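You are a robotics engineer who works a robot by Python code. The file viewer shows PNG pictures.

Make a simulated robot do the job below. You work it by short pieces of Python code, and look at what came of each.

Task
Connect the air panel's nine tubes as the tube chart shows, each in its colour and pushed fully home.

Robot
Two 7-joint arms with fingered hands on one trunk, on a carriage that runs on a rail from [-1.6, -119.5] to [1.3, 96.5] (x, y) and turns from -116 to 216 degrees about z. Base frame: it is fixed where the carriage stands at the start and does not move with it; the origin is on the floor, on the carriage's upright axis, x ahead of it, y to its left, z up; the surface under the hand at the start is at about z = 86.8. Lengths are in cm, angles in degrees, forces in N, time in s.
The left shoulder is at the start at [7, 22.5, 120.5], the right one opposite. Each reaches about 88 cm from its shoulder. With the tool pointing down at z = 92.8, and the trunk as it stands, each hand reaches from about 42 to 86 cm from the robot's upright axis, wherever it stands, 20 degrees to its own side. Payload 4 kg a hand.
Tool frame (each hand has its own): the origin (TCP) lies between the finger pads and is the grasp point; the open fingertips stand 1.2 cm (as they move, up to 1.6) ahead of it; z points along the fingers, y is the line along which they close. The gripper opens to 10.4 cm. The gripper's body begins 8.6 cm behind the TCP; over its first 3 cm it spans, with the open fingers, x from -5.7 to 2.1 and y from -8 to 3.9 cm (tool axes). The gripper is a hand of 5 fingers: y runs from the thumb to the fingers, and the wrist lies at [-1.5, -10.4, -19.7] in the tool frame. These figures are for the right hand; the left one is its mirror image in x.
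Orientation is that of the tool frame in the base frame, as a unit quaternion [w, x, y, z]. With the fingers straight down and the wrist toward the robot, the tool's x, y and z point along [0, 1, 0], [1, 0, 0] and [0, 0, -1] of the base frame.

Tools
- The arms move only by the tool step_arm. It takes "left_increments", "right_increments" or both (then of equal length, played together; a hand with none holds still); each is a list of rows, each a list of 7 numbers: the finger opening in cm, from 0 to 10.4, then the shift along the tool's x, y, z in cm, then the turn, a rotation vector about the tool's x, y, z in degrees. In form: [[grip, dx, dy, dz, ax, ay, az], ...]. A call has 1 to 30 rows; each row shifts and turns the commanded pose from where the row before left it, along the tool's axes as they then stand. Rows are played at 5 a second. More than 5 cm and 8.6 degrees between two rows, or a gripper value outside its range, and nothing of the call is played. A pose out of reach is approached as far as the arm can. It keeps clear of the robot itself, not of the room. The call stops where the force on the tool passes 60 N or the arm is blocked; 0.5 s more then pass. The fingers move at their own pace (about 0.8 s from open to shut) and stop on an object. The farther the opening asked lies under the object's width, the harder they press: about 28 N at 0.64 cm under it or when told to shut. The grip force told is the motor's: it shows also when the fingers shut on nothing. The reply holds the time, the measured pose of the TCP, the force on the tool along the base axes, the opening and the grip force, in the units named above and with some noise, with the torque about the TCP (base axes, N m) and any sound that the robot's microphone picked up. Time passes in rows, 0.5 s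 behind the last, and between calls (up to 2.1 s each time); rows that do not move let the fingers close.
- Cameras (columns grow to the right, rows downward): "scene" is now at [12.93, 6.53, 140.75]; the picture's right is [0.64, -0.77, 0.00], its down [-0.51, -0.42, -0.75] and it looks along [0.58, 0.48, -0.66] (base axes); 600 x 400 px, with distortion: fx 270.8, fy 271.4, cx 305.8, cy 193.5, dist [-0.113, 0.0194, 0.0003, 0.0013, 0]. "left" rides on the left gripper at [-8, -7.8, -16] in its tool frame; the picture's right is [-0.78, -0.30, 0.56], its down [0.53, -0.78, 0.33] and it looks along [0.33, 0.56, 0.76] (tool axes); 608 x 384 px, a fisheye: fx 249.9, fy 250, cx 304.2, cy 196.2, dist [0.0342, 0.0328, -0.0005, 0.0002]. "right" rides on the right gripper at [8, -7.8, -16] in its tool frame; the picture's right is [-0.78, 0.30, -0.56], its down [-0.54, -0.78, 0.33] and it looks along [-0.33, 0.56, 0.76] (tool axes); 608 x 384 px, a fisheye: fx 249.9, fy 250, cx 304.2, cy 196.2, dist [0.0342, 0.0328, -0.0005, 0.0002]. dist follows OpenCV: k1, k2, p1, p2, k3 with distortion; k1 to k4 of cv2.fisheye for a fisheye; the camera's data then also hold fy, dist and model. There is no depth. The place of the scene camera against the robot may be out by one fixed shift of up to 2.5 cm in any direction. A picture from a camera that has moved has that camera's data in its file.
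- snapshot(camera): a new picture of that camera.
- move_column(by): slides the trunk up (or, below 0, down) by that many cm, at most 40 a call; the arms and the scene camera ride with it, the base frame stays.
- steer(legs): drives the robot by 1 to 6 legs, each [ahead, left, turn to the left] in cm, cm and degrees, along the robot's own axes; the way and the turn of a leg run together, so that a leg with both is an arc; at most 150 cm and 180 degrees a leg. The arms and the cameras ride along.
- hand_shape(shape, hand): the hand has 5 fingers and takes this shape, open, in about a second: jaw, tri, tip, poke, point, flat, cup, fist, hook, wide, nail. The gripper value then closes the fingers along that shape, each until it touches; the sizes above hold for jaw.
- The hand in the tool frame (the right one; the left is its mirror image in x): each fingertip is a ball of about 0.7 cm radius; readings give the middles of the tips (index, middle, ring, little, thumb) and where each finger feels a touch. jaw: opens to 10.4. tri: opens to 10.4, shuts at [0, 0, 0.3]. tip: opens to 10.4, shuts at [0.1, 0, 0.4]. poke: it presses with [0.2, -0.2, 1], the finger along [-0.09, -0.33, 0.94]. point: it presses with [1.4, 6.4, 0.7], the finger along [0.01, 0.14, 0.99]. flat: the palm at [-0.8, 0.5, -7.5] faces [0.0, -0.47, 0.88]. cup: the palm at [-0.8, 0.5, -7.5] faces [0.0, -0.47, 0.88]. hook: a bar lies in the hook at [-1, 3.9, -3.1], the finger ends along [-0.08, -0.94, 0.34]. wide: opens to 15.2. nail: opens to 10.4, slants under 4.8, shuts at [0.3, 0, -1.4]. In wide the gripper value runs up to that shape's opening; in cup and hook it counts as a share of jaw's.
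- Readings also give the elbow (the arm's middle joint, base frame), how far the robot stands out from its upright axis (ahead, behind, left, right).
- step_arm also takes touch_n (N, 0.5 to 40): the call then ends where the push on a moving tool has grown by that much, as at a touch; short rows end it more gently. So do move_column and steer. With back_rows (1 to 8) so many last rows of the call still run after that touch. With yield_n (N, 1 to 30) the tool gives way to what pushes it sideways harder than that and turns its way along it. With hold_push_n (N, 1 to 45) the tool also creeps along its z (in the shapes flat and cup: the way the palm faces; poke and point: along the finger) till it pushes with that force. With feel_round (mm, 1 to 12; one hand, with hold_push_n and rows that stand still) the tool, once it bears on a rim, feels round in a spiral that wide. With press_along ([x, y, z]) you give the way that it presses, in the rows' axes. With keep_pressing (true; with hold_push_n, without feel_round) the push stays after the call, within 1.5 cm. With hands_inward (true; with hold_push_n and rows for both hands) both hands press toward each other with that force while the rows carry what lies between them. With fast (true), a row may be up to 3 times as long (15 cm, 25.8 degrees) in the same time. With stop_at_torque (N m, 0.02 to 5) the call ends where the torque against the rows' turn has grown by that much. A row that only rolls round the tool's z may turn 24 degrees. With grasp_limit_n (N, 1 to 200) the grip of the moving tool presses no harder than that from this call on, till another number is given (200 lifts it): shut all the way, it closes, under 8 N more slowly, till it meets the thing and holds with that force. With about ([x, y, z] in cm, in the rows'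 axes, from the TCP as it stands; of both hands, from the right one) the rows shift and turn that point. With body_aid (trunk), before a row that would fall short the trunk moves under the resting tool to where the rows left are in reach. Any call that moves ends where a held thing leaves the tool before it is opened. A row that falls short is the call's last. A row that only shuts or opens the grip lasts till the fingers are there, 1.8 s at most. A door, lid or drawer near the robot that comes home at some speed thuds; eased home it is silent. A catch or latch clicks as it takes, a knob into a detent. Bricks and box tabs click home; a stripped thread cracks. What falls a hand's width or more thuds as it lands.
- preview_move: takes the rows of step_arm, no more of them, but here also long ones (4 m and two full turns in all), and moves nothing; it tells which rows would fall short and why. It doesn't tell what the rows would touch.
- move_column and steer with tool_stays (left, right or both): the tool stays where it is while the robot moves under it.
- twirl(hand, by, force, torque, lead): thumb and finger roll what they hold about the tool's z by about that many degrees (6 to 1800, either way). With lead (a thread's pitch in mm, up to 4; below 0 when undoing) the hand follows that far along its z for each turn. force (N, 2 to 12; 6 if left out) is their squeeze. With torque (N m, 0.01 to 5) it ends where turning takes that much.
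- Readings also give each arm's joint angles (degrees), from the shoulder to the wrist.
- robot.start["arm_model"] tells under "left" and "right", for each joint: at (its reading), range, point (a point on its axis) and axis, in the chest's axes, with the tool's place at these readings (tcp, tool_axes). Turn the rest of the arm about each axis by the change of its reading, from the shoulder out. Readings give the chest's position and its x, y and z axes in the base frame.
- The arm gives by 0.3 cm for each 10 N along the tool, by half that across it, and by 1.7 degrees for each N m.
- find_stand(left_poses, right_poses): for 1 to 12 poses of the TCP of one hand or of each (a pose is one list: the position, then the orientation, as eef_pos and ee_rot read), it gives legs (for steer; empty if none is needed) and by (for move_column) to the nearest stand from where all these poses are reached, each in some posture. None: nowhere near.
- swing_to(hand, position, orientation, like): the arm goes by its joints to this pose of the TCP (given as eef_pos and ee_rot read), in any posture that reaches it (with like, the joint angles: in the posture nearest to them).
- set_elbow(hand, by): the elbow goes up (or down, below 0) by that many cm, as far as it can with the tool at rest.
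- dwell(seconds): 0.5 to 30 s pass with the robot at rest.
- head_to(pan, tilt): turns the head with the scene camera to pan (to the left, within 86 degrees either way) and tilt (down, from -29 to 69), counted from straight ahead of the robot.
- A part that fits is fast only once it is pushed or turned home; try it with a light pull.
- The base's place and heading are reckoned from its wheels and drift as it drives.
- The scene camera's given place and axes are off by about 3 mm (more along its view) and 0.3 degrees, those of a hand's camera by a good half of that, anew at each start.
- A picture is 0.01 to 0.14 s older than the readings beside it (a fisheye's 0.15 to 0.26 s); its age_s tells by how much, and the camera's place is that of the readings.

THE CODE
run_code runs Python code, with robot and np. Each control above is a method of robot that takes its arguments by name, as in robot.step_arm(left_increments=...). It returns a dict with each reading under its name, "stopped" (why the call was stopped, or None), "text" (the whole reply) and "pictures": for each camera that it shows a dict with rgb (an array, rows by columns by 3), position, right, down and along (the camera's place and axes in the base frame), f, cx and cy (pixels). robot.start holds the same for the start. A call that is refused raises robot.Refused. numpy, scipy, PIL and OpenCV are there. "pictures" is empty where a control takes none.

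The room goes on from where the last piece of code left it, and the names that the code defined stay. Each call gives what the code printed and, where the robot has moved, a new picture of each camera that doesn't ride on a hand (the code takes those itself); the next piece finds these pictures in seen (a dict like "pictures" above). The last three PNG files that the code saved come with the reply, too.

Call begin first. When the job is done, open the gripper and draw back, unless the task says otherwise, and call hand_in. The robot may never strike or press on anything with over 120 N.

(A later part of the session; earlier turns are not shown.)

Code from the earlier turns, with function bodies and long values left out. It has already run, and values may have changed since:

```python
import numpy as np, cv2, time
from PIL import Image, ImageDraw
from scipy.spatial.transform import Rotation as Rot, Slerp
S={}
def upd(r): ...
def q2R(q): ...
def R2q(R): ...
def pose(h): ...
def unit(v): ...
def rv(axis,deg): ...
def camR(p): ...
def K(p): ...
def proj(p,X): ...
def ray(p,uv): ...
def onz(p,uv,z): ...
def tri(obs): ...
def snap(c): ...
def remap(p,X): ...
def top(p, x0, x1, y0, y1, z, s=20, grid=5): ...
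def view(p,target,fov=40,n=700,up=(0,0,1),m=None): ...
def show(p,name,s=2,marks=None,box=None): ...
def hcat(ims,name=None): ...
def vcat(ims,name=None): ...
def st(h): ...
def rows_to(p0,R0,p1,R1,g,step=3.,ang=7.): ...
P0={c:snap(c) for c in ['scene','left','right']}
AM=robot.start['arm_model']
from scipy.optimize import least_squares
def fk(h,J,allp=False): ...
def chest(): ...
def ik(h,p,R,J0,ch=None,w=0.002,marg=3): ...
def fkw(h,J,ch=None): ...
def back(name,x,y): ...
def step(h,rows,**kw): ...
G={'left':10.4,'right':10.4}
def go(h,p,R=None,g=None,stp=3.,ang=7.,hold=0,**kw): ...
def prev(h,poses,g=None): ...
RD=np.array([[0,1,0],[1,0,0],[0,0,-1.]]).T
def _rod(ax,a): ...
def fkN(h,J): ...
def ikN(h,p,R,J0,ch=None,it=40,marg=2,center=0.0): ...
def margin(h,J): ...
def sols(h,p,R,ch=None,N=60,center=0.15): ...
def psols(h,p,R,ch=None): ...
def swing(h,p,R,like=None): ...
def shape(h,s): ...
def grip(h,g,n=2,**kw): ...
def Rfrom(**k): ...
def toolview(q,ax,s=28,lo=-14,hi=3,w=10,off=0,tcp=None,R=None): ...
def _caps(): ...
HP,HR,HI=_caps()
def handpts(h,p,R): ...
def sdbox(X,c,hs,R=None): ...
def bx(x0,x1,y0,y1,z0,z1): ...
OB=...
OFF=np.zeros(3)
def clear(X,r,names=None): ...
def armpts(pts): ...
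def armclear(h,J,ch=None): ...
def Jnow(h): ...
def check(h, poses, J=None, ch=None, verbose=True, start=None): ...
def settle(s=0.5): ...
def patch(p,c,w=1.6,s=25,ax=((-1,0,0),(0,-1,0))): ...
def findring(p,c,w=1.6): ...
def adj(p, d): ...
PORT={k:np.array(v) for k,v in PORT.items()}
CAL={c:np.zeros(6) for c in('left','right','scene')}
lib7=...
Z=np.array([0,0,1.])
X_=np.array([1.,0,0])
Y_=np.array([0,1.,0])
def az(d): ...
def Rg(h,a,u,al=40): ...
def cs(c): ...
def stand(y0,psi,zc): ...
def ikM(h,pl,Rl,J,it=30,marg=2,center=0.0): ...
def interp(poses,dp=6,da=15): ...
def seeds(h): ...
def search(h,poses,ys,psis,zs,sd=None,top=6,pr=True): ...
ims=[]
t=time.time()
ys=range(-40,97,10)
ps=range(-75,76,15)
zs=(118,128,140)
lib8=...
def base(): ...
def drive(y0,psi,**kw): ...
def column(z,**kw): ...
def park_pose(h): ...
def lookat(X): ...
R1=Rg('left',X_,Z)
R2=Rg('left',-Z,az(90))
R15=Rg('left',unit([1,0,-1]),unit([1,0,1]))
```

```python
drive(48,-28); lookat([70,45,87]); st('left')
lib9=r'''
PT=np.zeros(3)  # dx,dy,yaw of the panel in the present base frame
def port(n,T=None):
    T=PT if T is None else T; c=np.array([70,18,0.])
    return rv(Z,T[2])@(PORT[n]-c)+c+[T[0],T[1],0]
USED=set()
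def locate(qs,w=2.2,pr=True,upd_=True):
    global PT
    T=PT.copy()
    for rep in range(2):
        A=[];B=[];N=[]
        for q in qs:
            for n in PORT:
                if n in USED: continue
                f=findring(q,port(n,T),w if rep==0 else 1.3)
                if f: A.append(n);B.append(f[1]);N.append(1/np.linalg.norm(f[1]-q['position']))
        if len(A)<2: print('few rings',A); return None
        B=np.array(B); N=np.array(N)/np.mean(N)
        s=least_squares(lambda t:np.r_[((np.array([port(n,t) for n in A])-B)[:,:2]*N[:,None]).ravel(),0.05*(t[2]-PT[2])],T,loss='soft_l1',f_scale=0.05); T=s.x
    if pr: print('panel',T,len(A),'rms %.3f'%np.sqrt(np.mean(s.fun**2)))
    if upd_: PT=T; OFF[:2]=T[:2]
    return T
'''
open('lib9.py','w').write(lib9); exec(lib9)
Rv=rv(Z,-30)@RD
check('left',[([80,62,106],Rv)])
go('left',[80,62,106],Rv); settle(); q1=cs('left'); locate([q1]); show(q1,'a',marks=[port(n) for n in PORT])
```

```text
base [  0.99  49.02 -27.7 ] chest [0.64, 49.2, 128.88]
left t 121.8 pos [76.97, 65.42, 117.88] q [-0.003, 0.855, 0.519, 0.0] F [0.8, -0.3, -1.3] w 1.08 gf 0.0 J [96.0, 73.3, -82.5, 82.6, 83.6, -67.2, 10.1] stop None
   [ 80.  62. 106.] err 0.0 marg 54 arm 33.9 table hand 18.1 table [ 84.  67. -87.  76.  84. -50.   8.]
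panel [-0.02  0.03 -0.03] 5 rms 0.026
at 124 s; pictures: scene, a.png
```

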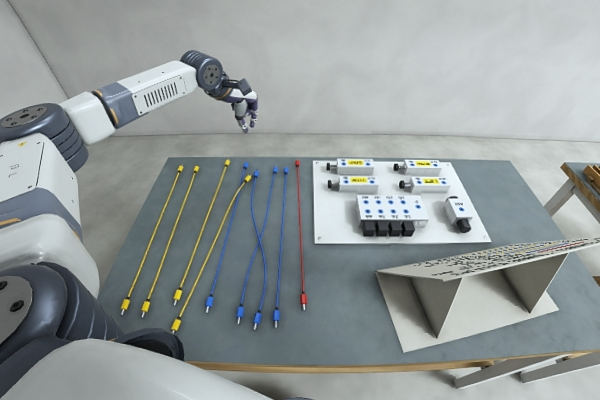

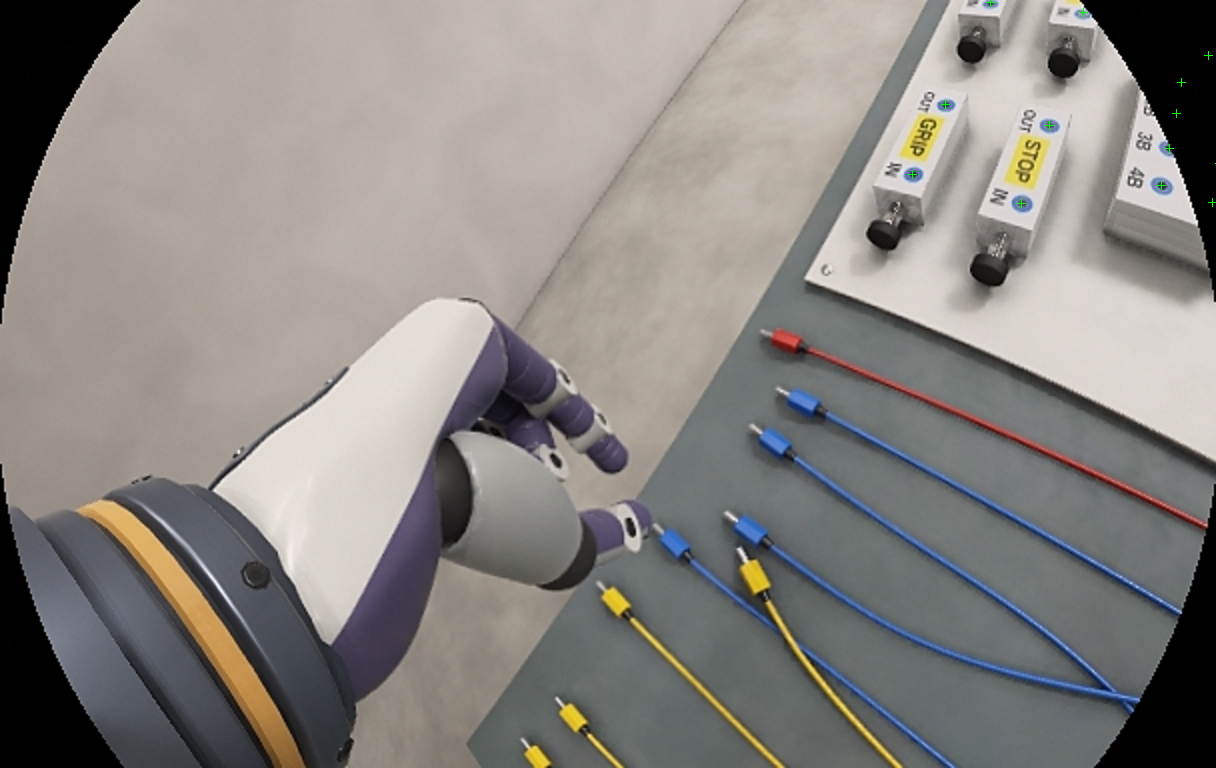

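```python
lib10=r'''
from scipy.spatial import ConvexHull
BL,BR,SL=2.2,0.75,1.4
def chroma(rgb,col):
    r,g,b=[rgb[...,i].astype(np.float32) for i in range(3)]
    if col=='red': return (r-np.maximum(g,b))/(r+25)/0.55
    if col=='blue': return ((b-r)/(b+25)-0.12)/0.42-np.clip((r-g+2)/12,0,1)*2
    return ((np.minimum(r,g*1.15)-b)/(r+25)-0.1)/0.5
def frame(a,roll=0,ref=None):
    a=unit(a); ref=Z if ref is None else ref
    if abs(a@ref)>0.95: ref=X_
    e1=unit(np.cross(ref,a)); e2=np.cross(a,e1); c,s=np.cos(np.radians(roll)),np.sin(np.radians(roll))
    return c*e1+s*e2,-s*e1+c*e2
def ringpts(c,a,t,r,n,e): th=np.arange(n)*2*np.pi/n; return c+t*a+r*(np.cos(th)[:,None]*e[0]+np.sin(th)[:,None]*e[1])
def parts(c,a,roll=0,ref=None):
    e=frame(a,roll,ref); h=BL/2
    return dict(body=np.r_[ringpts(c,a,h,BR,6,e),ringpts(c,a,-h,BR,6,e)],stem=np.r_[ringpts(c,a,h,.3,12,e),ringpts(c,a,h+SL,.3,12,e)],
      boot=np.r_[ringpts(c,a,-h,.39,12,e),ringpts(c,a,-h-.8,.25,12,e)],tube=np.r_[ringpts(c,a,-h-.8,.2,10,e),ringpts(c,a,-h-2.6,.2,10,e)])
def sdpoly(uv,P):
    E=ConvexHull(P).equations; return (uv@E[:,:2].T+E[:,2]).max(-1)
def cover(q,uv,c,a,roll,ref,dil=0.):
    pp={k:proj(q,v) for k,v in parts(c,a,roll,ref).items()}; cv={k:1/(1+np.exp(np.clip((sdpoly(uv,v)-(dil if k in('body','tube') else -dil))/0.45,-30,30))) for k,v in pp.items()}
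    front=(q['position']-c)@a>0
    if front: return np.maximum(cv['body'],cv['tube']*(1-cv['boot']))*(1-cv['stem'])
    return np.maximum(cv['tube'],cv['body']*(1-cv['boot']))
def handmask(q,uv,h,tcp,R,c,grow=0.15):
    P=handpts(h,tcp,R); o=q['position']; d=ray(q,uv); v=P-o; t=d@v.T; dist=np.sqrt(np.maximum((v**2).sum(1)-t**2,0))
    return ((dist<HR+grow)&(t>0)&(t-HR*0.7<np.linalg.norm(c-o))&(HI<17)).any(1)
def fitplug(qs,col,c,a,roll=0,free='table',hand=None,ref=None,pr=True,prior=None):
    c=np.array(c,float); a=unit(a)
    for rep in range(2):
        D=[]
        for q in qs:
            pp=parts(c,a,roll,ref); P=proj(q,np.r_[pp['body'],ringpts(c,a,-BL/2-2.0,.3,6,frame(a))]); sc=q['f']/np.linalg.norm(c-q['position']); m=sc*(0.9 if rep==0 else 0.35)
            lo=np.maximum(np.floor(P.min(0)-m),0).astype(int); hi=np.minimum(np.ceil(P.max(0)+m),np.array(q['rgb'].shape[1::-1])-1).astype(int)
            uv=np.stack(np.meshgrid(np.arange(lo[0],hi[0]+1),np.arange(lo[1],hi[1]+1)),-1).reshape(-1,2)
            uv=uv[sdpoly(uv,P)<m]
            if hand is not None: uv=uv[~handmask(q,uv,hand[0],hand[1],hand[2],c)]
            D.append((q,uv,np.clip(chroma(q['rgb'][uv[:,1],uv[:,0]],col),0,1)))
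        e=frame(a,0,ref); c0,a0,r0=c.copy(),a.copy(),roll
        def un(x): return c0+x[:3],unit(a0+x[3]*e[0]+x[4]*e[1]),r0+x[5]*57.3
        w=np.array([.3,.3,100,.5,200,100]) if free=='table' else np.array([.3,.3,.3,.8,.8,.5])
        if free=='tablez': w=np.array([.3,.3,.3,.5,3,3])
        def f(x):
            cc,aa,rr=un(x); ex=[] if prior is None else [prior(cc,aa)]
            return np.concatenate([cover(q,uv,cc,aa,rr,ref,x[6+i])-y for i,(q,uv,y) in enumerate(D)]+[x[:6]*w,x[6:]*3]+ex)
        s=least_squares(f,np.zeros(6+len(D)),diff_step=None,x_scale=np.r_[.1,.1,.1,.05,.05,.2,[.3]*len(D)],loss='soft_l1',f_scale=0.4,max_nfev=25)
        c,a,roll=un(s.x)
    if pr: print('plug',np.round(c,2),'a',np.round(a,3),'az %.1f el %.1f roll %.0f rms %.3f'%(np.degrees(np.arctan2(a[1],a[0])),np.degrees(np.arcsin(a[2])),roll,np.sqrt(np.mean(s.fun**2))),'dil',s.x[6:])
    return c,a,roll
def plugview(q,c,a,roll=0,ref=None,size=7,n=330,extra=(),draw=True,cen=None):
    cen=c if cen is None else cen
    d=unit(cen-q['position']); v=view(q,cen,np.degrees(2*np.arctan(size/2/np.linalg.norm(cen-q['position']))),n,up=Z if abs(d[2])<0.93 else X_)
    im=Image.fromarray(v['rgb']); dr=ImageDraw.Draw(im)
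    if draw:
        for k,P in parts(c,a,roll,ref).items():
            if k=='tube': continue
            P=proj(v,P); P=P[ConvexHull(P).vertices]
            for i in range(len(P)):
                L=np.linalg.norm(P[i]-P[i-1])
                for t in np.arange(0,L,4)/L: dr.point(tuple(P[i-1]+(P[i]-P[i-1])*t),fill=(0,255,0))
    for Xe in extra:
        u,w=proj(v,Xe); dr.line([u-4,w,u+4,w],fill=(255,0,255)); dr.line([u,w-4,u,w+4],fill=(255,0,255))
    return im
'''
open('lib10.py','w').write(lib10); exec(lib10)
Rv2=rv(Z,-60)@RD
go('left',[84,53,97],Rv2); settle(); q2=cs('left')
c0=onz(q1,(786/2,341/2),87.45); print(c0)
for qs in ([q1],[q2]): fitplug(qs,'red',c0,X_)
c,a,ro=fitplug([q1,q2],'red',c0,X_,free='tablez')
hcat([plugview(q,c,a,ro,n=450) for q in (q1,q2)],'a'); show(q2,'b')
```

```text
[85.81 49.06 87.45]
plug [85.77 49.03 87.45] a [1.   0.03 0.  ] az 1.8 el 0.0 roll -0 rms 0.099 dil [0.14]
plug [85.7  49.07 87.45] a [1.   0.04 0.  ] az 2.0 el 0.0 roll -0 rms 0.092 dil [0.18]
plug [86.23 48.81 86.49] a [0.99 0.07 0.11] az 3.7 el 6.2 roll -6 rms 0.094 dil [0.15 0.3 ]
at 126 s; pictures: scene, a.png, b.png
```

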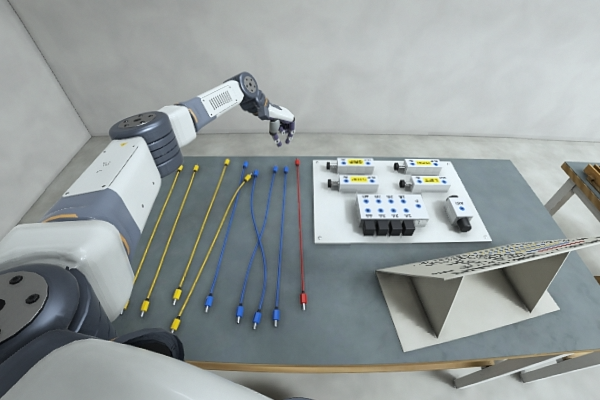

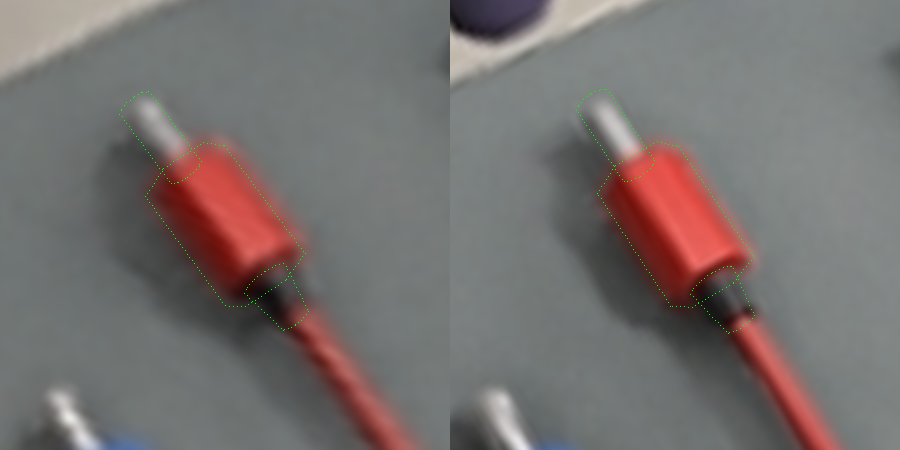

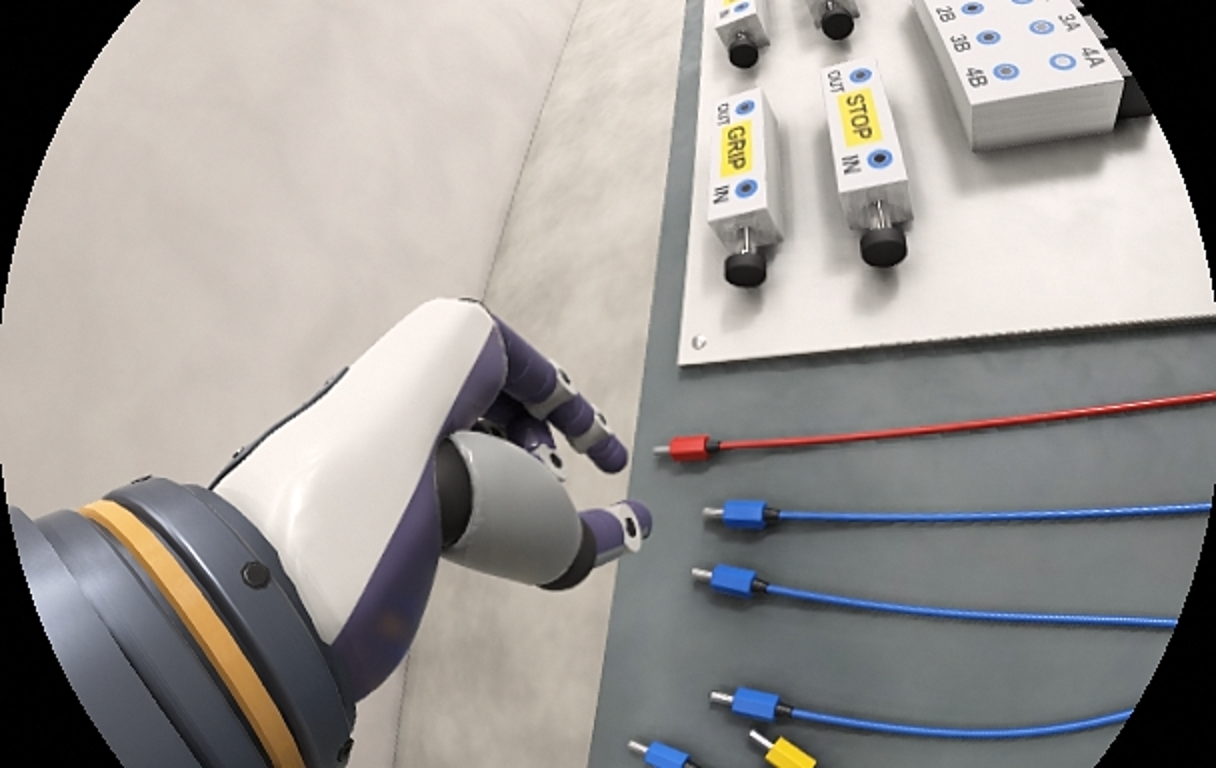

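```python
PBs={'left':np.array([-0.07,-0.08,0.32]),'right':np.array([0.0,-0.08,0.32])}
c,a,ro=fitplug([q1,q2],'red',c0,X_)
Rp=Rg('left',a,Z); pg=c-0.2*a-Rp@PBs['left']; pg[2]+=0.1
o=check('left',[(pg+[0,0,9],Rp),(pg+[0,0,4],Rp),(pg,Rp)])
go('left',pg+[0,0,9],Rp,g=2.8); go('left',pg+[0,0,3],Rp); settle(); st('left'); print(S['left_fingertips'])
q3=cs('left'); c,a,ro=fitplug([q2,q3],'red',c,a,free='tablez',hand=('left',*pose('left')))
hcat([plugview(q,c,a,ro,n=450) for q in (q2,q3)],'a'); show(q3,'b')
```

```text
plug [85.72 49.06 87.45] a [1.   0.03 0.  ] az 1.9 el 0.0 roll -0 rms 0.101 dil [0.13 0.18]
   [85.3 49.  96.8] err 0.0 marg 46 arm 18.8 table hand 9.0 table [ 68.  52. -86.  68.  77. -14. -57.]
   [85.3 49.  91.8] err 0.0 marg 59 arm 13.8 table hand 4.0 table [ 65.  49. -88.  62.  87.  -8. -68.]
   [85.3 49.  87.8] err 0.0 marg 53 arm 9.8 table hand -0.0 table [ 56.  44. -78.  55. 102.  -9. -90.]
left t 130.8 pos [85.24, 48.74, 90.63] q [-0.01, 0.906, 0.017, 0.422] F [-0.7, 1.0, -0.6] w 2.38 gf 0.0 J [63.6, 47.2, -88.7, 59.9, 87.4, -6.6, -67.7] stop None
[[0.03, 2.06, 0.39], [0.89, -0.37, -4.8], [2.49, -0.72, -5.46], [3.56, -0.82, -6.25], [-0.06, -2.13, 0.3]]
plug [86.6  48.73 86.43] a [1.   0.05 0.02] az 2.7 el 1.0 roll 1 rms 0.104 dil [-0.   -0.01]
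at 131 s; pictures: scene, a.png, b.png
```

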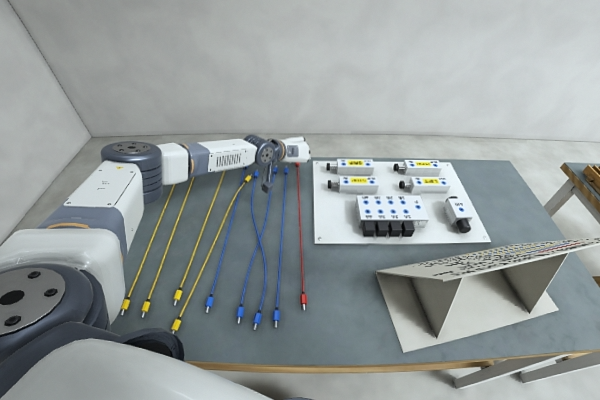

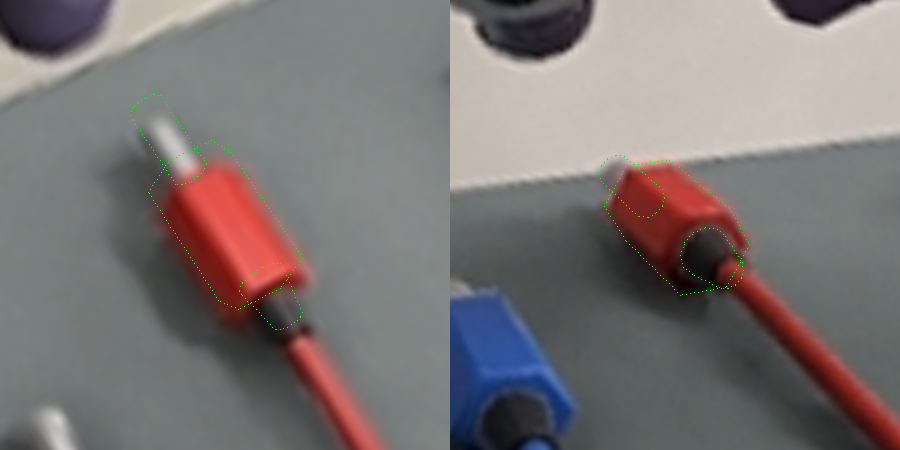

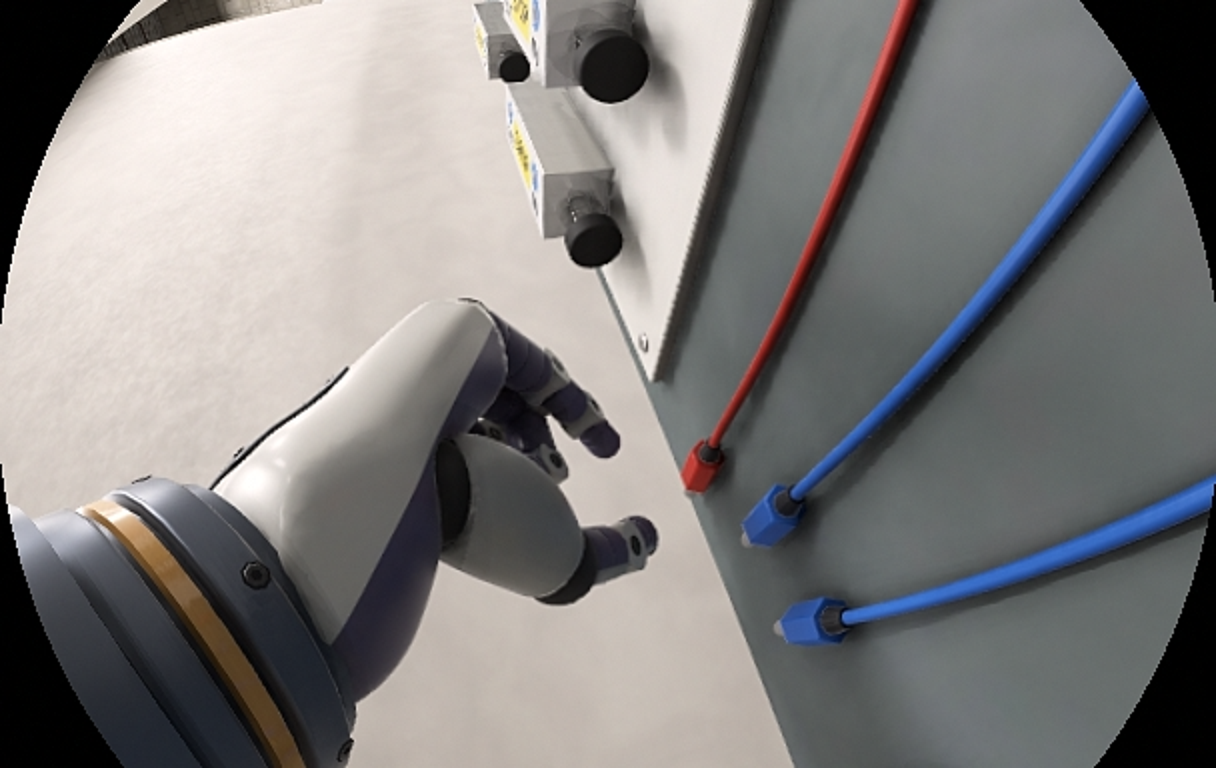

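```python
for pts in [((806,349),(720,445),(715,443)),((825,412),(779,516),(797,494)),((794,459),(767,590),(845,618))]:
    print(tri([(q,np.array(u)/2-.25) for q,u in zip((q1,q2,q3),pts)]))
Xj,_=tri([(q,np.array(u)/2-.25) for q,u in zip((q1,q2,q3),((806,349),(720,445),(715,443)))])
c,a,ro=fitplug([q1,q2,q3],'red',Xj+[1.9,0,0],X_,free='tablez',hand=('left',*pose('left')))
hcat([plugview(q,c,a,ro,n=450) for q in (q1,q2,q3)],'a')
```

```text
(array([84.43, 48.71, 86.44]), [0.57, 0.99, 0.58])
(array([80.58, 52.64, 86.59]), [1.29, 1.25, 1.11])
(array([80.82, 56.58, 86.72]), [0.38, 0.94, 0.87])
plug [86.58 48.74 86.43] a [1.   0.05 0.03] az 3.1 el 1.4 roll 1 rms 0.110 dil [ 0.    0.   -0.02]
at 131 s; pictures: a.png
```

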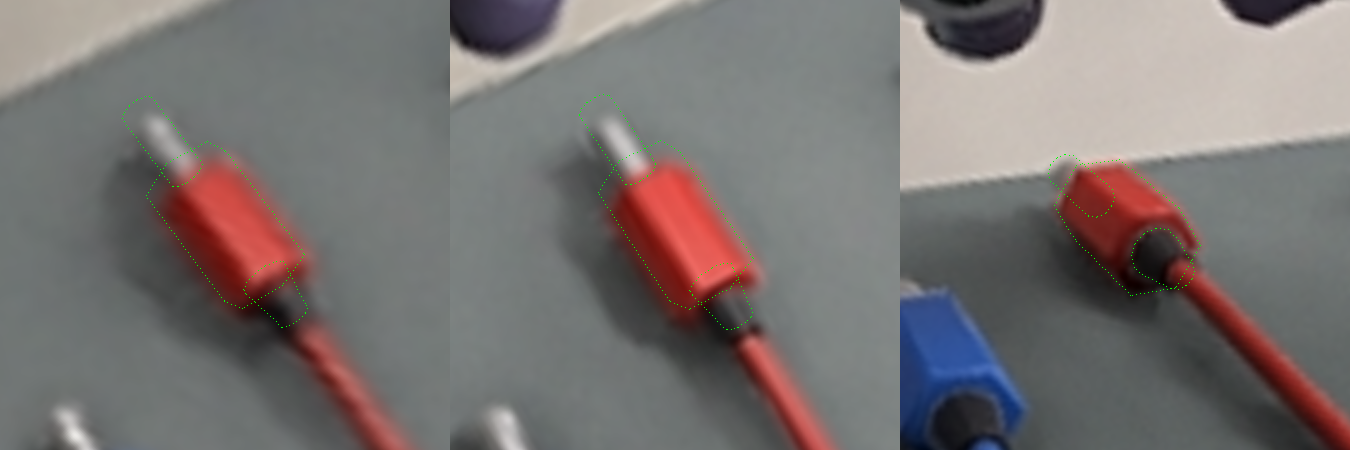

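```python
lib11=r'''
from scipy.ndimage import gaussian_filter
def cover(q,uv,c,a,roll,ref,dil=0.,sg=0.45):
    pp={k:proj(q,v) for k,v in parts(c,a,roll,ref).items()}; cv={k:1/(1+np.exp(np.clip((sdpoly(uv,v)-(dil if k in('body','tube') else -dil))/sg,-30,30))) for k,v in pp.items()}
    front=(q['position']-c)@a>0
    if front: return np.maximum(cv['body'],cv['tube']*(1-cv['boot']))*(1-cv['stem'])
    return np.maximum(cv['tube'],cv['body']*(1-cv['boot']))
def gn(f,x,hs,it=8):
    r=f(x); lam=1e-3; cost=lambda r:np.sum(np.sqrt(1+(r/0.4)**2))
    for k in range(it):
        J=np.array([(f(x+np.eye(len(x))[i]*hs[i])-f(x-np.eye(len(x))[i]*hs[i]))/2 for i in range(len(x))]).T
        w=1/np.sqrt(1+(r/0.4)**2); H=J.T@(J*w[:,None]); g=J.T@(w*r); best=None
        for lam,mul in((1e-3,2),(1e-3,1),(0.1,1),(1,1)):
            d=-mul*np.linalg.solve(H+lam*np.diag(np.diag(H))+1e-9*np.eye(len(x)),g)*hs; r2=f(x+d)
            if best is None or cost(r2)<best[0]: best=(cost(r2),d,r2)
        if best[0]>=cost(r)-1e-3: break
        x=x+best[1]; r=best[2]
    return x,r
ZT=86.0; ZA=ZT+0.65
def fitplug(qs,col,c,a,roll=0,free='table',hand=None,ref=None,pr=True,prior=None,m0=0.9):
    c=np.array(c,float); a=unit(a)
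    for rep in range(3):
        D=[]; bl=(1.5,0.0,0.0)[rep]
        for q in qs:
            pp=parts(c,a,roll,ref); P=proj(q,np.r_[pp['body'],ringpts(c,a,-BL/2-1.9,.3,6,frame(a))]); sc=q['f']/np.linalg.norm(c-q['position']); m=sc*(m0,0.45,0.3)[rep]
            lo=np.maximum(np.floor(P.min(0)-m),0).astype(int); hi=np.minimum(np.ceil(P.max(0)+m),np.array(q['rgb'].shape[1::-1])-1).astype(int)
            uv=np.stack(np.meshgrid(np.arange(lo[0],hi[0]+1),np.arange(lo[1],hi[1]+1)),-1).reshape(-1,2)
            uv=uv[sdpoly(uv,P)<m]
            if hand is not None: uv=uv[~handmask(q,uv,hand[0],hand[1],hand[2],c)]
            ch=np.clip(chroma(q['rgb'],col),0,1)
            if bl: ch=gaussian_filter(ch,bl)
            D.append((q,uv,ch[uv[:,1],uv[:,0]]))
        e=frame(a,0,ref); c0,a0,r0=c.copy(),a.copy(),roll
        def un(x): return c0+x[:3],unit(a0+x[3]*e[0]+x[4]*e[1]),r0+x[5]*57.3
        w=np.array([.3,.3,300,.5,600,300]) if free=='table' else np.array([.3,.3,.3,.8,.8,.5])
        if free=='tablez': w=np.array([.3,.3,.3,.5,3,3])
        if rep==0: w=w*[1,1,1,3,3,10]
        def f(x):
            cc,aa,rr=un(x); ex=[] if prior is None else [prior(cc,aa)]
            return np.concatenate([cover(q,uv,cc,aa,rr,ref,x[6+i],0.45+0.45*bl)-y for i,(q,uv,y) in enumerate(D)]+[x[:6]*w,x[6:]*3]+ex)
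        hs=np.r_[.02,.02,.02,.015,.015,.05,[.1]*len(D)]
        if free=='table': hs[[2,4,5]]*=0.01
        x,r=gn(f,np.zeros(6+len(D)),hs)
        c,a,roll=un(x)
    if pr: print('plug',np.round(c,2),'a',np.round(a,3),'az %.1f el %.1f roll %.0f rms %.3f'%(np.degrees(np.arctan2(a[1],a[0])),np.degrees(np.arcsin(a[2])),roll,np.sqrt(np.mean(r**2))),'dil',x[6:])
    return c,a,roll
OB['table']=bx(24.5,89.5,-33,97,60,86.0); OB['plate']=bx(53,87.5,-6.3,43.5,85,86.8)
'''
open('lib11.py','w').write(lib11); exec(lib11)
t=time.time()
c,a,ro=fitplug([q1,q2,q3],'red',Xj+[1.9,0,0],X_,free='tablez',hand=('left',*pose('left'))); print(time.time()-t)
cb,ab,rb=fitplug([q1,q2,q3],'blue',[82.5,52.7,86.6],X_,free='tablez',hand=('left',*pose('left')))
vcat([hcat([plugview(q,c,a,ro,n=400) for q in (q1,q2,q3)]),hcat([plugview(q,cb,ab,rb,n=400) for q in (q1,q2,q3)])],'a')
```

```text
plug [86.56 48.75 86.44] a [1.   0.04 0.01] az 2.2 el 0.4 roll 1 rms 0.101 dil [ 0.  0. -0.]
2.2786786556243896
plug [82.49 52.67 86.57] a [ 1.   -0.02 -0.03] az -1.0 el -1.5 roll -2 rms 0.096 dil [-0.18  0.   -0.09]
at 131 s; pictures: a.png
```

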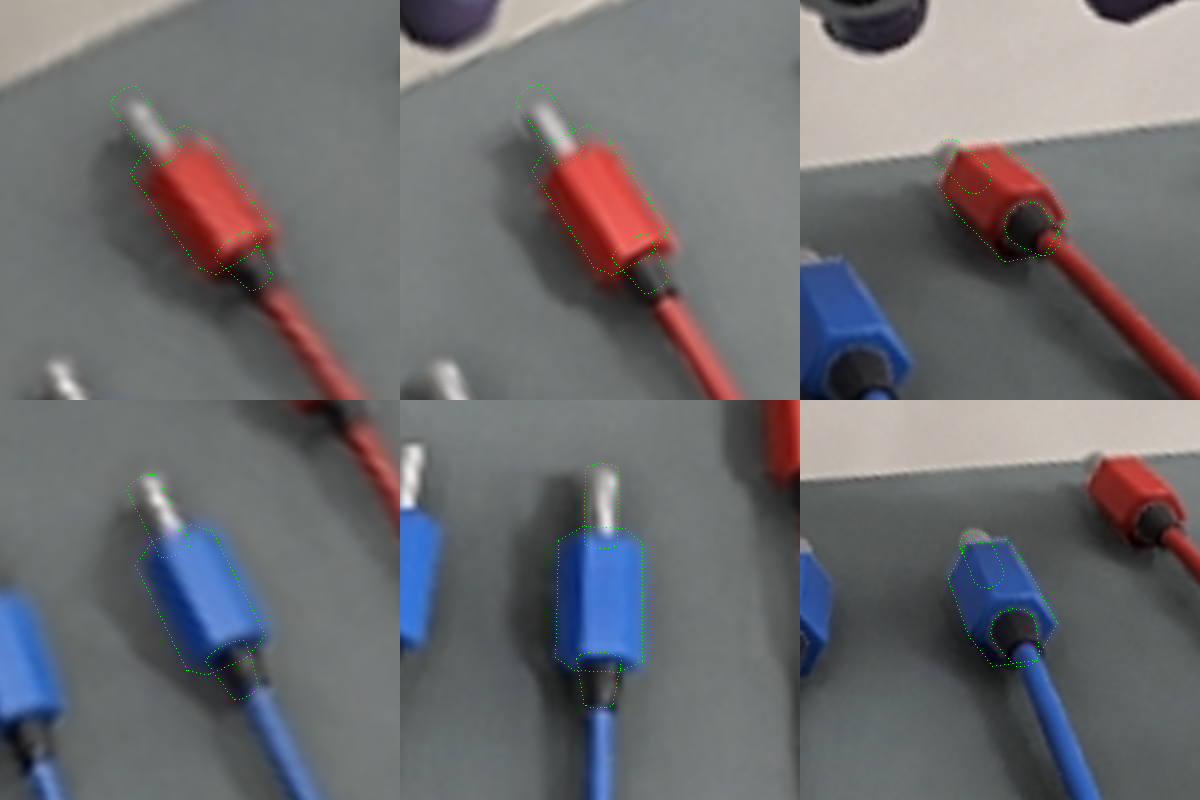

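```python
lib11=lib11.replace("if hand is not None: uv=uv[~handmask(q,uv,hand[0],hand[1],hand[2],c)]","for hh,(tp,Rh,gw) in q.get('hands',{}).items(): uv=uv[~handmask(q,uv,hh,tp,Rh,c,gw)]")
lib11+=r'''
def cs(c):
    p=snap(c); q=adj(p,CAL[c]); q['cam']=c; q['hands']={h:(*pose(h),S[h+'_fingertips']) for h in('left','right')}; return q
def handpts(h,p,R,tips=None):
    P=HP*([1,1,1] if h=='left' else [-1,1,1])
    if tips is not None:
        P=P.copy(); sg=1 if h=='left' else -1
        di=np.array(tips[0])-[-.13*sg,1.35,.35]; dt=np.array(tips[4])-[0,-1.4,.3]; w=np.clip((P[:,2]+8.5)/8.8,0,1)[:,None]
        P=P+w*di*(HI<=2)[:,None]+w*dt*((HI>=11)&(HI<=13))[:,None]
    return P@R.T+p
def handmask(q,uv,h,tcp,R,c,tips=None,grow=0.15):
    P=handpts(h,tcp,R,tips); o=q['position']; d=ray(q,uv); v=P-o; t=d@v.T; dist=np.sqrt(np.maximum((v**2).sum(1)-t**2,0))
    return ((dist<HR+grow)&(t>0)&(t-HR*0.7<np.linalg.norm(c-o))&(HI<17)).any(1)
'''
open('lib11.py','w').write(lib11); exec(lib11)
c,a,ro=fitplug([q1,q2,q3],'red',Xj+[1.9,0,0],X_,free='tablez')
hcat([plugview(q,c,a,ro,n=400) for q in (q1,q2,q3)],'a')
Rp=Rg('left',[a[0],a[1],0],Z); pg=c-0.2*a-Rp@PBs['left']
go('left',pg+[0,0,1.2],Rp,g=2.6); settle(); st('left')
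r=go('left',pg+[0,0,-0.6],Rp,stp=0.1,touch_n=2.5); st('left'); print(r['text'][:900])
tp,Rr=pose('left'); print('tips',np.array(S['left_fingertips'])[[0,4]]@Rr.T+tp)
```

```text
plug [86.19 48.86 86.58] a [1.   0.04 0.01] az 2.2 el 0.6 roll -2 rms 0.116 dil [ 0.15  0.29 -0.07]
left t 132.2 pos [85.73, 48.88, 87.9] q [-0.01, 0.906, 0.017, 0.422] F [-0.4, 0.1, -0.4] w 2.34 gf 0.0 J [55.8, 43.3, -76.1, 53.3, 101.5, -9.4, -90.8] stop None
STOP stopped in row 15 (left hand): the force on the tool changed by as much as was asked; the commanded pose now lies on the row's line, as far along as the tool got
  off by [0.01 0.02 0.89] 0.2
left t 135.7 pos [85.81, 48.78, 87.13] q [-0.007, 0.906, 0.019, 0.422] F [0.5, 0.3, 1.2] w 2.43 gf 0.0 J [52.8, 41.5, -70.5, 50.9, 104.4, -10.7, -97.9] stop stopped in row 15 (left hand): the force on the tool changed by as much as was asked; the commanded pose now lies on the row's line, as far along as the tool got
time: 135.7
left_eef_pos: [85.81, 48.78, 87.13]
left_ee_rot: [-0.007, 0.906, 0.019, 0.422]
left_ft_force: [0.5, 0.3, 1.2]
left_wrist_torque: [0.01, -0.02, -0.02]
left_grip_width: 2.43
left_gripper_force: 0.0
left_shape: tip
left_fingertips: [[-0.02, 1.96, 0.4], [0.89, -0.37, -4.8], [2.49, -0.72, -5.46], [3.56, -0.82, -6.25], [-0.06, -2.13, 0.3]]
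left_touch: [-, -, -, -, [-0.38, -2.42, 1.24]]
left_joint angles: [52.8, 41.5, -70.5, 50.9, 104.4, -10.7, -97.9]
left_elbow: [46.06, 74.37, 113.22]
right_eef_pos: [27.61, -2.62, 134.95]
right_ee_rot: [0.258, 0.817, 0.491, 0.156]
right_ft_force: [0.2, 0.8, 0.1]
right_wrist_torque: [0.05, 0.0, -0.03]
right_grip_width: 1.14
right_gripper_force: 0.0
right_shape: tip
right_fingertips: [[0.06, 1.27, 0.33], [-0.9, -0.4, -4.62], [-2.52, -0.68, -5.51], [-3.68, -0.79, -6.13], [-0.07, -1.54, 0.3]]
right_joint angles: [112.6, 88.2, -75.1, 134.8, -116.9, 67.5
tips [[86.18 46.83 86.86]
 [85.91 50.92 86.88]]
at 136 s; pictures: scene, a.png
```

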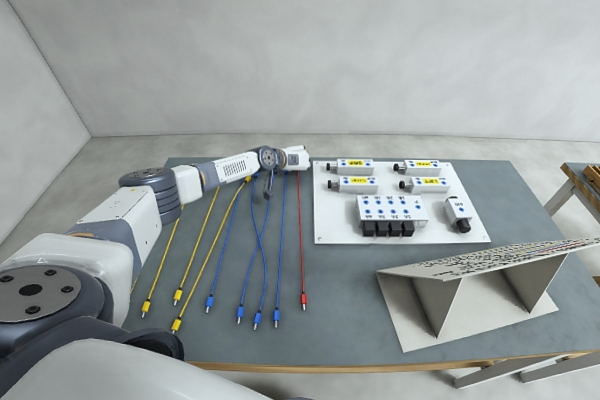

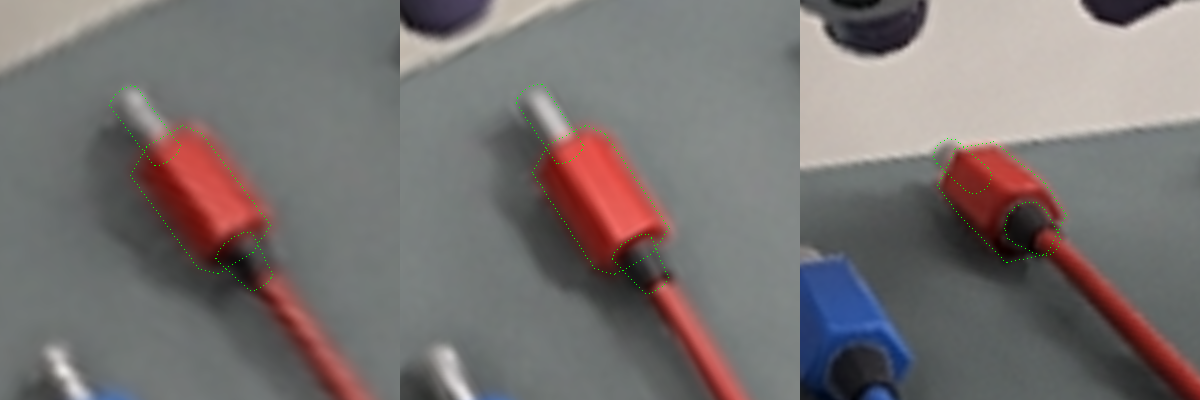

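```python
def info(h):
    print(' ',h,'w',S[h+'_grip_width'],'gf',S[h+'_gripper_force'],'F',S[h+'_ft_force'],'tips',S[h+'_fingertips'][0],S[h+'_fingertips'][4],'touch',S.get(h+'_touch'))
def upd(r):
    for k in ('left_touch','right_touch'): S.pop(k,None)  if 'time' in r else None
    for k,v in r.items():
        if k not in('pictures','text'): S[k]=v
    for l in r.get('text','').split('\n'):
        if any(w in l.lower() for w in('sound','click','thud','heard','microphone')): print('SOUND:',l)
    return r
grip('left',1.6,2); info('left')
grip('left',0.0,3); info('left'); st('left')
q4=cs('left'); 
tp,Rr=pose('left'); go('left',tp+[0,0,1.5],Rp,stp=0.5,hold=2); info('left'); q5=cs('left')
hcat([plugview(q4,c,a,ro,n=500),plugview(q5,c+pose('left')[0]-tp,a,ro,n=500)],'a')
```

```text
left w 1.42 gf 4.9 F [-1.1, -0.4, 3.2] tips [-0.07, 1.1, 0.31] [-0.01, -1.22, 0.2] touch [[-0.25, 0.66, 0.35], None, None, None, [-0.23, -0.67, 0.28]]
  left w 1.03 gf 28.0 F [-0.3, -0.5, 5.3] tips [0.02, 0.92, 0.3] [0.0, -1.08, 0.18] touch [[-0.15, 0.6, 0.37], None, None, None, [-0.19, -0.7, 0.31]]
left t 138.0 pos [85.79, 48.84, 87.18] q [-0.005, 0.906, 0.02, 0.423] F [-0.3, -0.5, 5.3] w 1.03 gf 28.0 J [52.8, 41.7, -70.3, 51.1, 104.5, -10.7, -98.0] stop None
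STOP stopped in row 5 (left hand): the held thing left the tool; the commanded pose is now the measured one
  off by [ 0.02  0.08 -0.52] 0.2
  left w 0.01 gf 24.3 F [0.0, 1.4, 0.1] tips [-0.04, 0.46, 0.41] [0.14, -0.58, 0.35] touch None
at 140 s; pictures: scene, a.png
```

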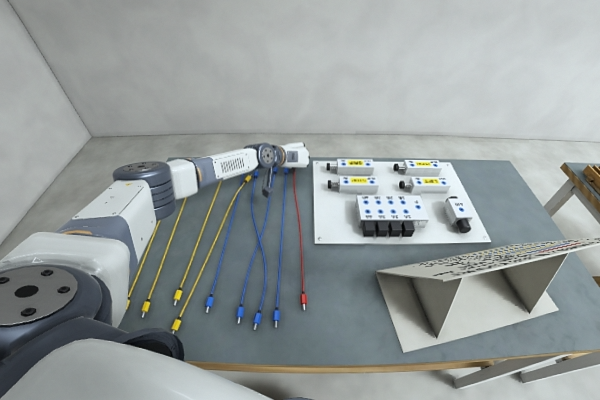

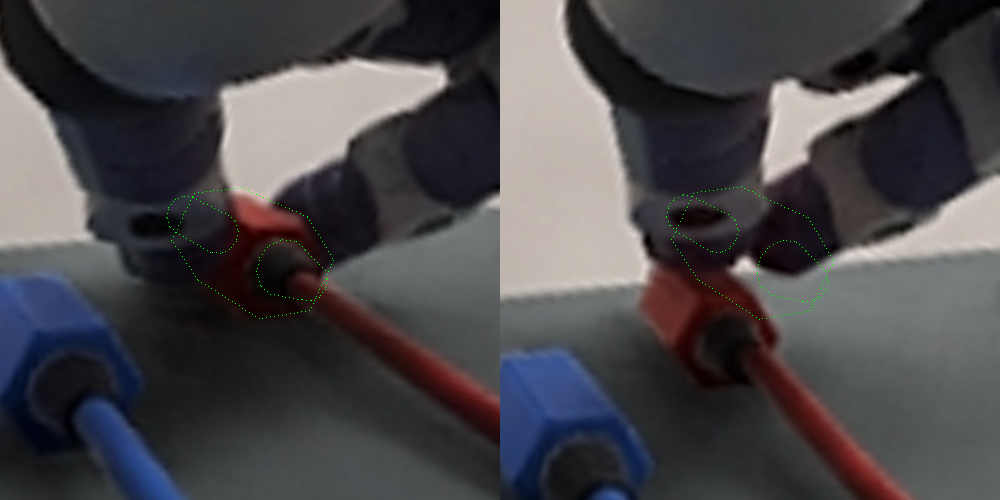

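```python
tp,Rr=pose('left'); go('left',tp+[0,0,2],Rp,g=0.0); grip('left',2.6,2); settle(); q5=cs('left')
go('left',[84,53,97],Rv2); settle(); q6=cs('left')
c[2]=ZA-0.03
c,a,ro=fitplug([q6],'red',c+[0,0.3,0],a,m0=1.3)
c,a,ro=fitplug([q5,q6],'red',c,a,free='tablez')
hcat([plugview(q,c,a,ro,n=400) for q in (q5,q6)],'a')
```

```text
plug [86.25 50.87 86.62] a [0.87 0.49 0.01] az 29.2 el 0.6 roll -0 rms 0.262 dil [-0.52]
plug [86.22 51.   86.5 ] a [0.99 0.12 0.  ] az 6.8 el 0.2 roll 0 rms 0.105 dil [-0.17  0.32]
at 145 s; pictures: scene, a.png
```

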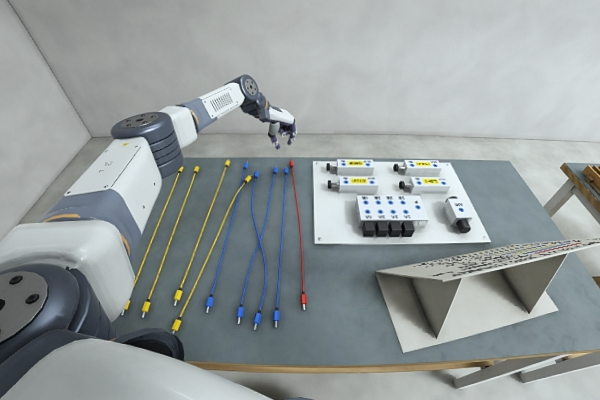

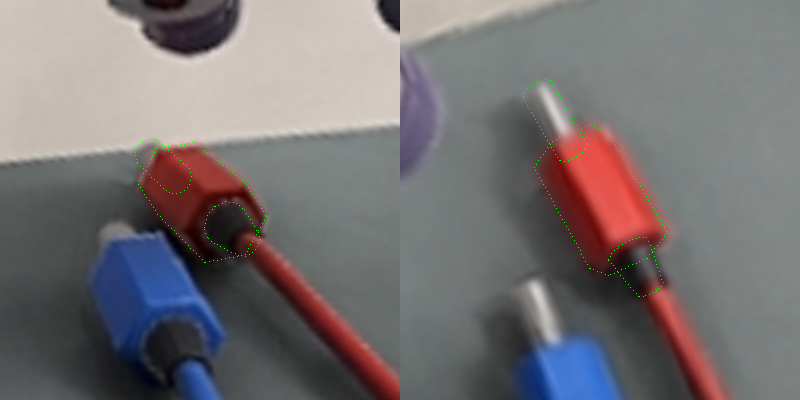

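```python
c[2]=ZA
Rp=Rg('left',[a[0],a[1],0],Z,38); pg=c-0.1*a-Rp@PBs['left']
check('left',[(pg+[0,0,7],Rp),(pg+[0,0,1.5],Rp)])
go('left',pg+[0,0,7],Rp,g=2.3); go('left',pg+[0,0,1.6],Rp); settle(); 
r=go('left',pg+[0,0,-0.3],Rp,stp=0.12,touch_n=3); st('left'); info('left')
dn=[float(v) for v in Rp.T@(-Z)]
G['left']=0.0
r=step('left',[[0.0,0,0,0,0,0,0]]*4,grasp_limit_n=6,hold_push_n=3,press_along=dn); st('left'); info('left')
q4=cs('left'); tp,Rr=pose('left')
for dz in (0.5,1.5,3):
    go('left',tp+[0,0,dz],Rp,stp=0.5,hold=2); info('left')
    if S['stopped']: break
q5=cs('left')
hcat([plugview(q4,c,a,ro,n=500),plugview(q5,c+pose('left')[0]-tp,a,ro,n=500)],'a')
```

```text
[85.9 50.9 93.9] err 0.0 marg 46 arm 16.2 table hand 6.9 table [ 63.  51. -84.  66.  47. -11. -29.]
   [85.9 50.9 88.4] err 0.0 marg 56 arm 10.7 table hand 1.4 table [ 58.  46. -83.  58.  44.  -5. -28.]
left t 151.7 pos [86.05, 50.72, 86.95] q [-0.027, 0.899, 0.053, 0.435] F [-0.7, 0.6, 0.4] w 1.98 gf 0.1 J [57.9, 44.7, -84.9, 54.6, 47.3, -2.7, -29.9] stop None
  left w 1.98 gf 0.1 F [-0.7, 0.6, 0.4] tips [0.02, 1.94, 0.45] [-0.02, -1.95, 0.34] touch [None, None, None, None, [-0.43, -2.19, 0.48]]
left t 153.1 pos [86.02, 50.69, 86.98] q [-0.024, 0.898, 0.053, 0.437] F [0.0, -0.5, 3.8] w 0.7 gf 5.9 J [57.6, 44.7, -84.5, 54.5, 47.1, -2.4, -29.9] stop None
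  left w 0.7 gf 5.9 F [0.0, -0.5, 3.8] tips [-0.08, 1.2, 0.45] [0.0, -1.29, 0.33] touch [[-0.13, 0.82, 0.7], None, None, None, [-0.29, -0.79, 0.32]]
  left w 0.8 gf 3.2 F [0.0, -0.1, -1.1] tips [-0.08, 1.2, 0.45] [-0.11, -1.33, 0.27] touch [[-0.14, 0.7, 0.43], None, None, None, [-0.21, -0.88, 0.55]]
  left w 0.86 gf 3.3 F [0.2, -0.2, 0.2] tips [-0.14, 1.22, 0.46] [-0.11, -1.33, 0.27] touch [[-0.07, 0.75, 0.54], None, None, None, [-0.2, -0.82, 0.46]]
  left w 0.86 gf 3.5 F [-1.0, 0.7, 0.1] tips [-0.14, 1.22, 0.46] [-0.11, -1.33, 0.27] touch [[-0.12, 0.75, 0.51], None, None, None, [-0.21, -0.82, 0.53]]
at 157 s; pictures: scene, a.png
```

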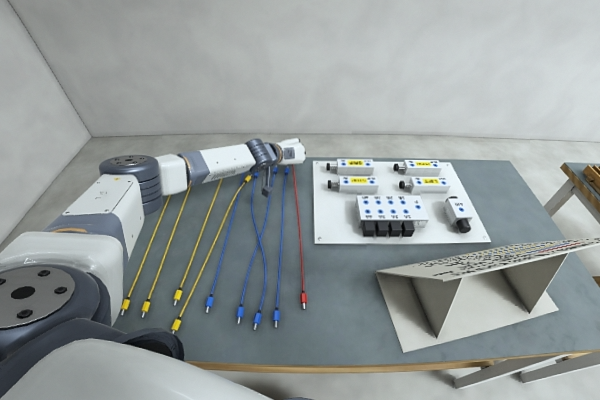

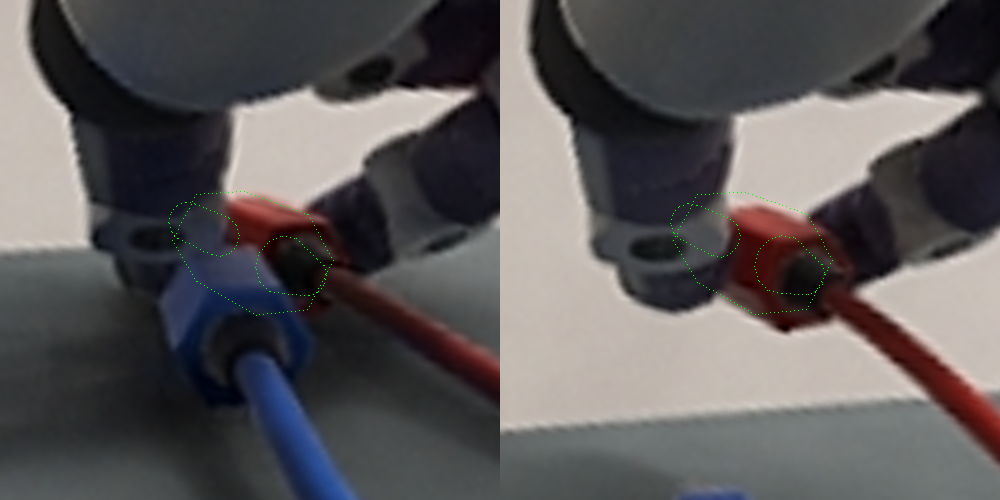

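```python
R15=Rg('left',unit([1,0,-1]),unit([1,0,1]),38)
check('left',[([82,52,102],Rp),([78,54,110],R15)])
go('left',[82,52,102],Rp,stp=1.5); info('left'); s2=cs('scene'); qa=cs('left')
go('left',[78,54,110],R15,stp=1.5,ang=5); settle(); info('left'); s3=cs('scene'); qb=cs('left')
hcat([Image.fromarray(view(s,[62,50,98],60,600)['rgb']) for s in (s2,s3)],'a')
hcat([plugview(q,q['tcp']+q['R']@PBs['left'],q['R']@Rp.T@a,ro,ref=q['R']@Rp.T@Z,n=500) for q in (qa,qb)],'b')
```

```text
[ 82.  52. 102.] err 0.0 marg 58 arm 16.3 table hand 7.0 table [ 62.  61. -74.  86.  45. -24. -28.]
   [ 78.  54. 110.] err 0.0 marg 45 arm 29.0 table hand 16.8 grip [ 86.  54. -80.  57. 114. -70. -66.]
  left w 0.69 gf 3.0 F [-0.9, 1.0, -0.1] tips [-0.14, 1.22, 0.46] [0.12, -1.31, 0.39] touch [[-0.08, 0.75, 0.49], None, None, None, [-0.11, -0.85, 0.57]]
  left w 0.61 gf 3.2 F [-0.6, 0.1, -0.3] tips [-0.11, 1.24, 0.49] [-0.11, -1.15, 0.27] touch [[-0.26, 0.72, 0.53], None, None, None, [-0.24, -0.65, 0.49]]
at 163 s; pictures: scene, a.png, b.png
```

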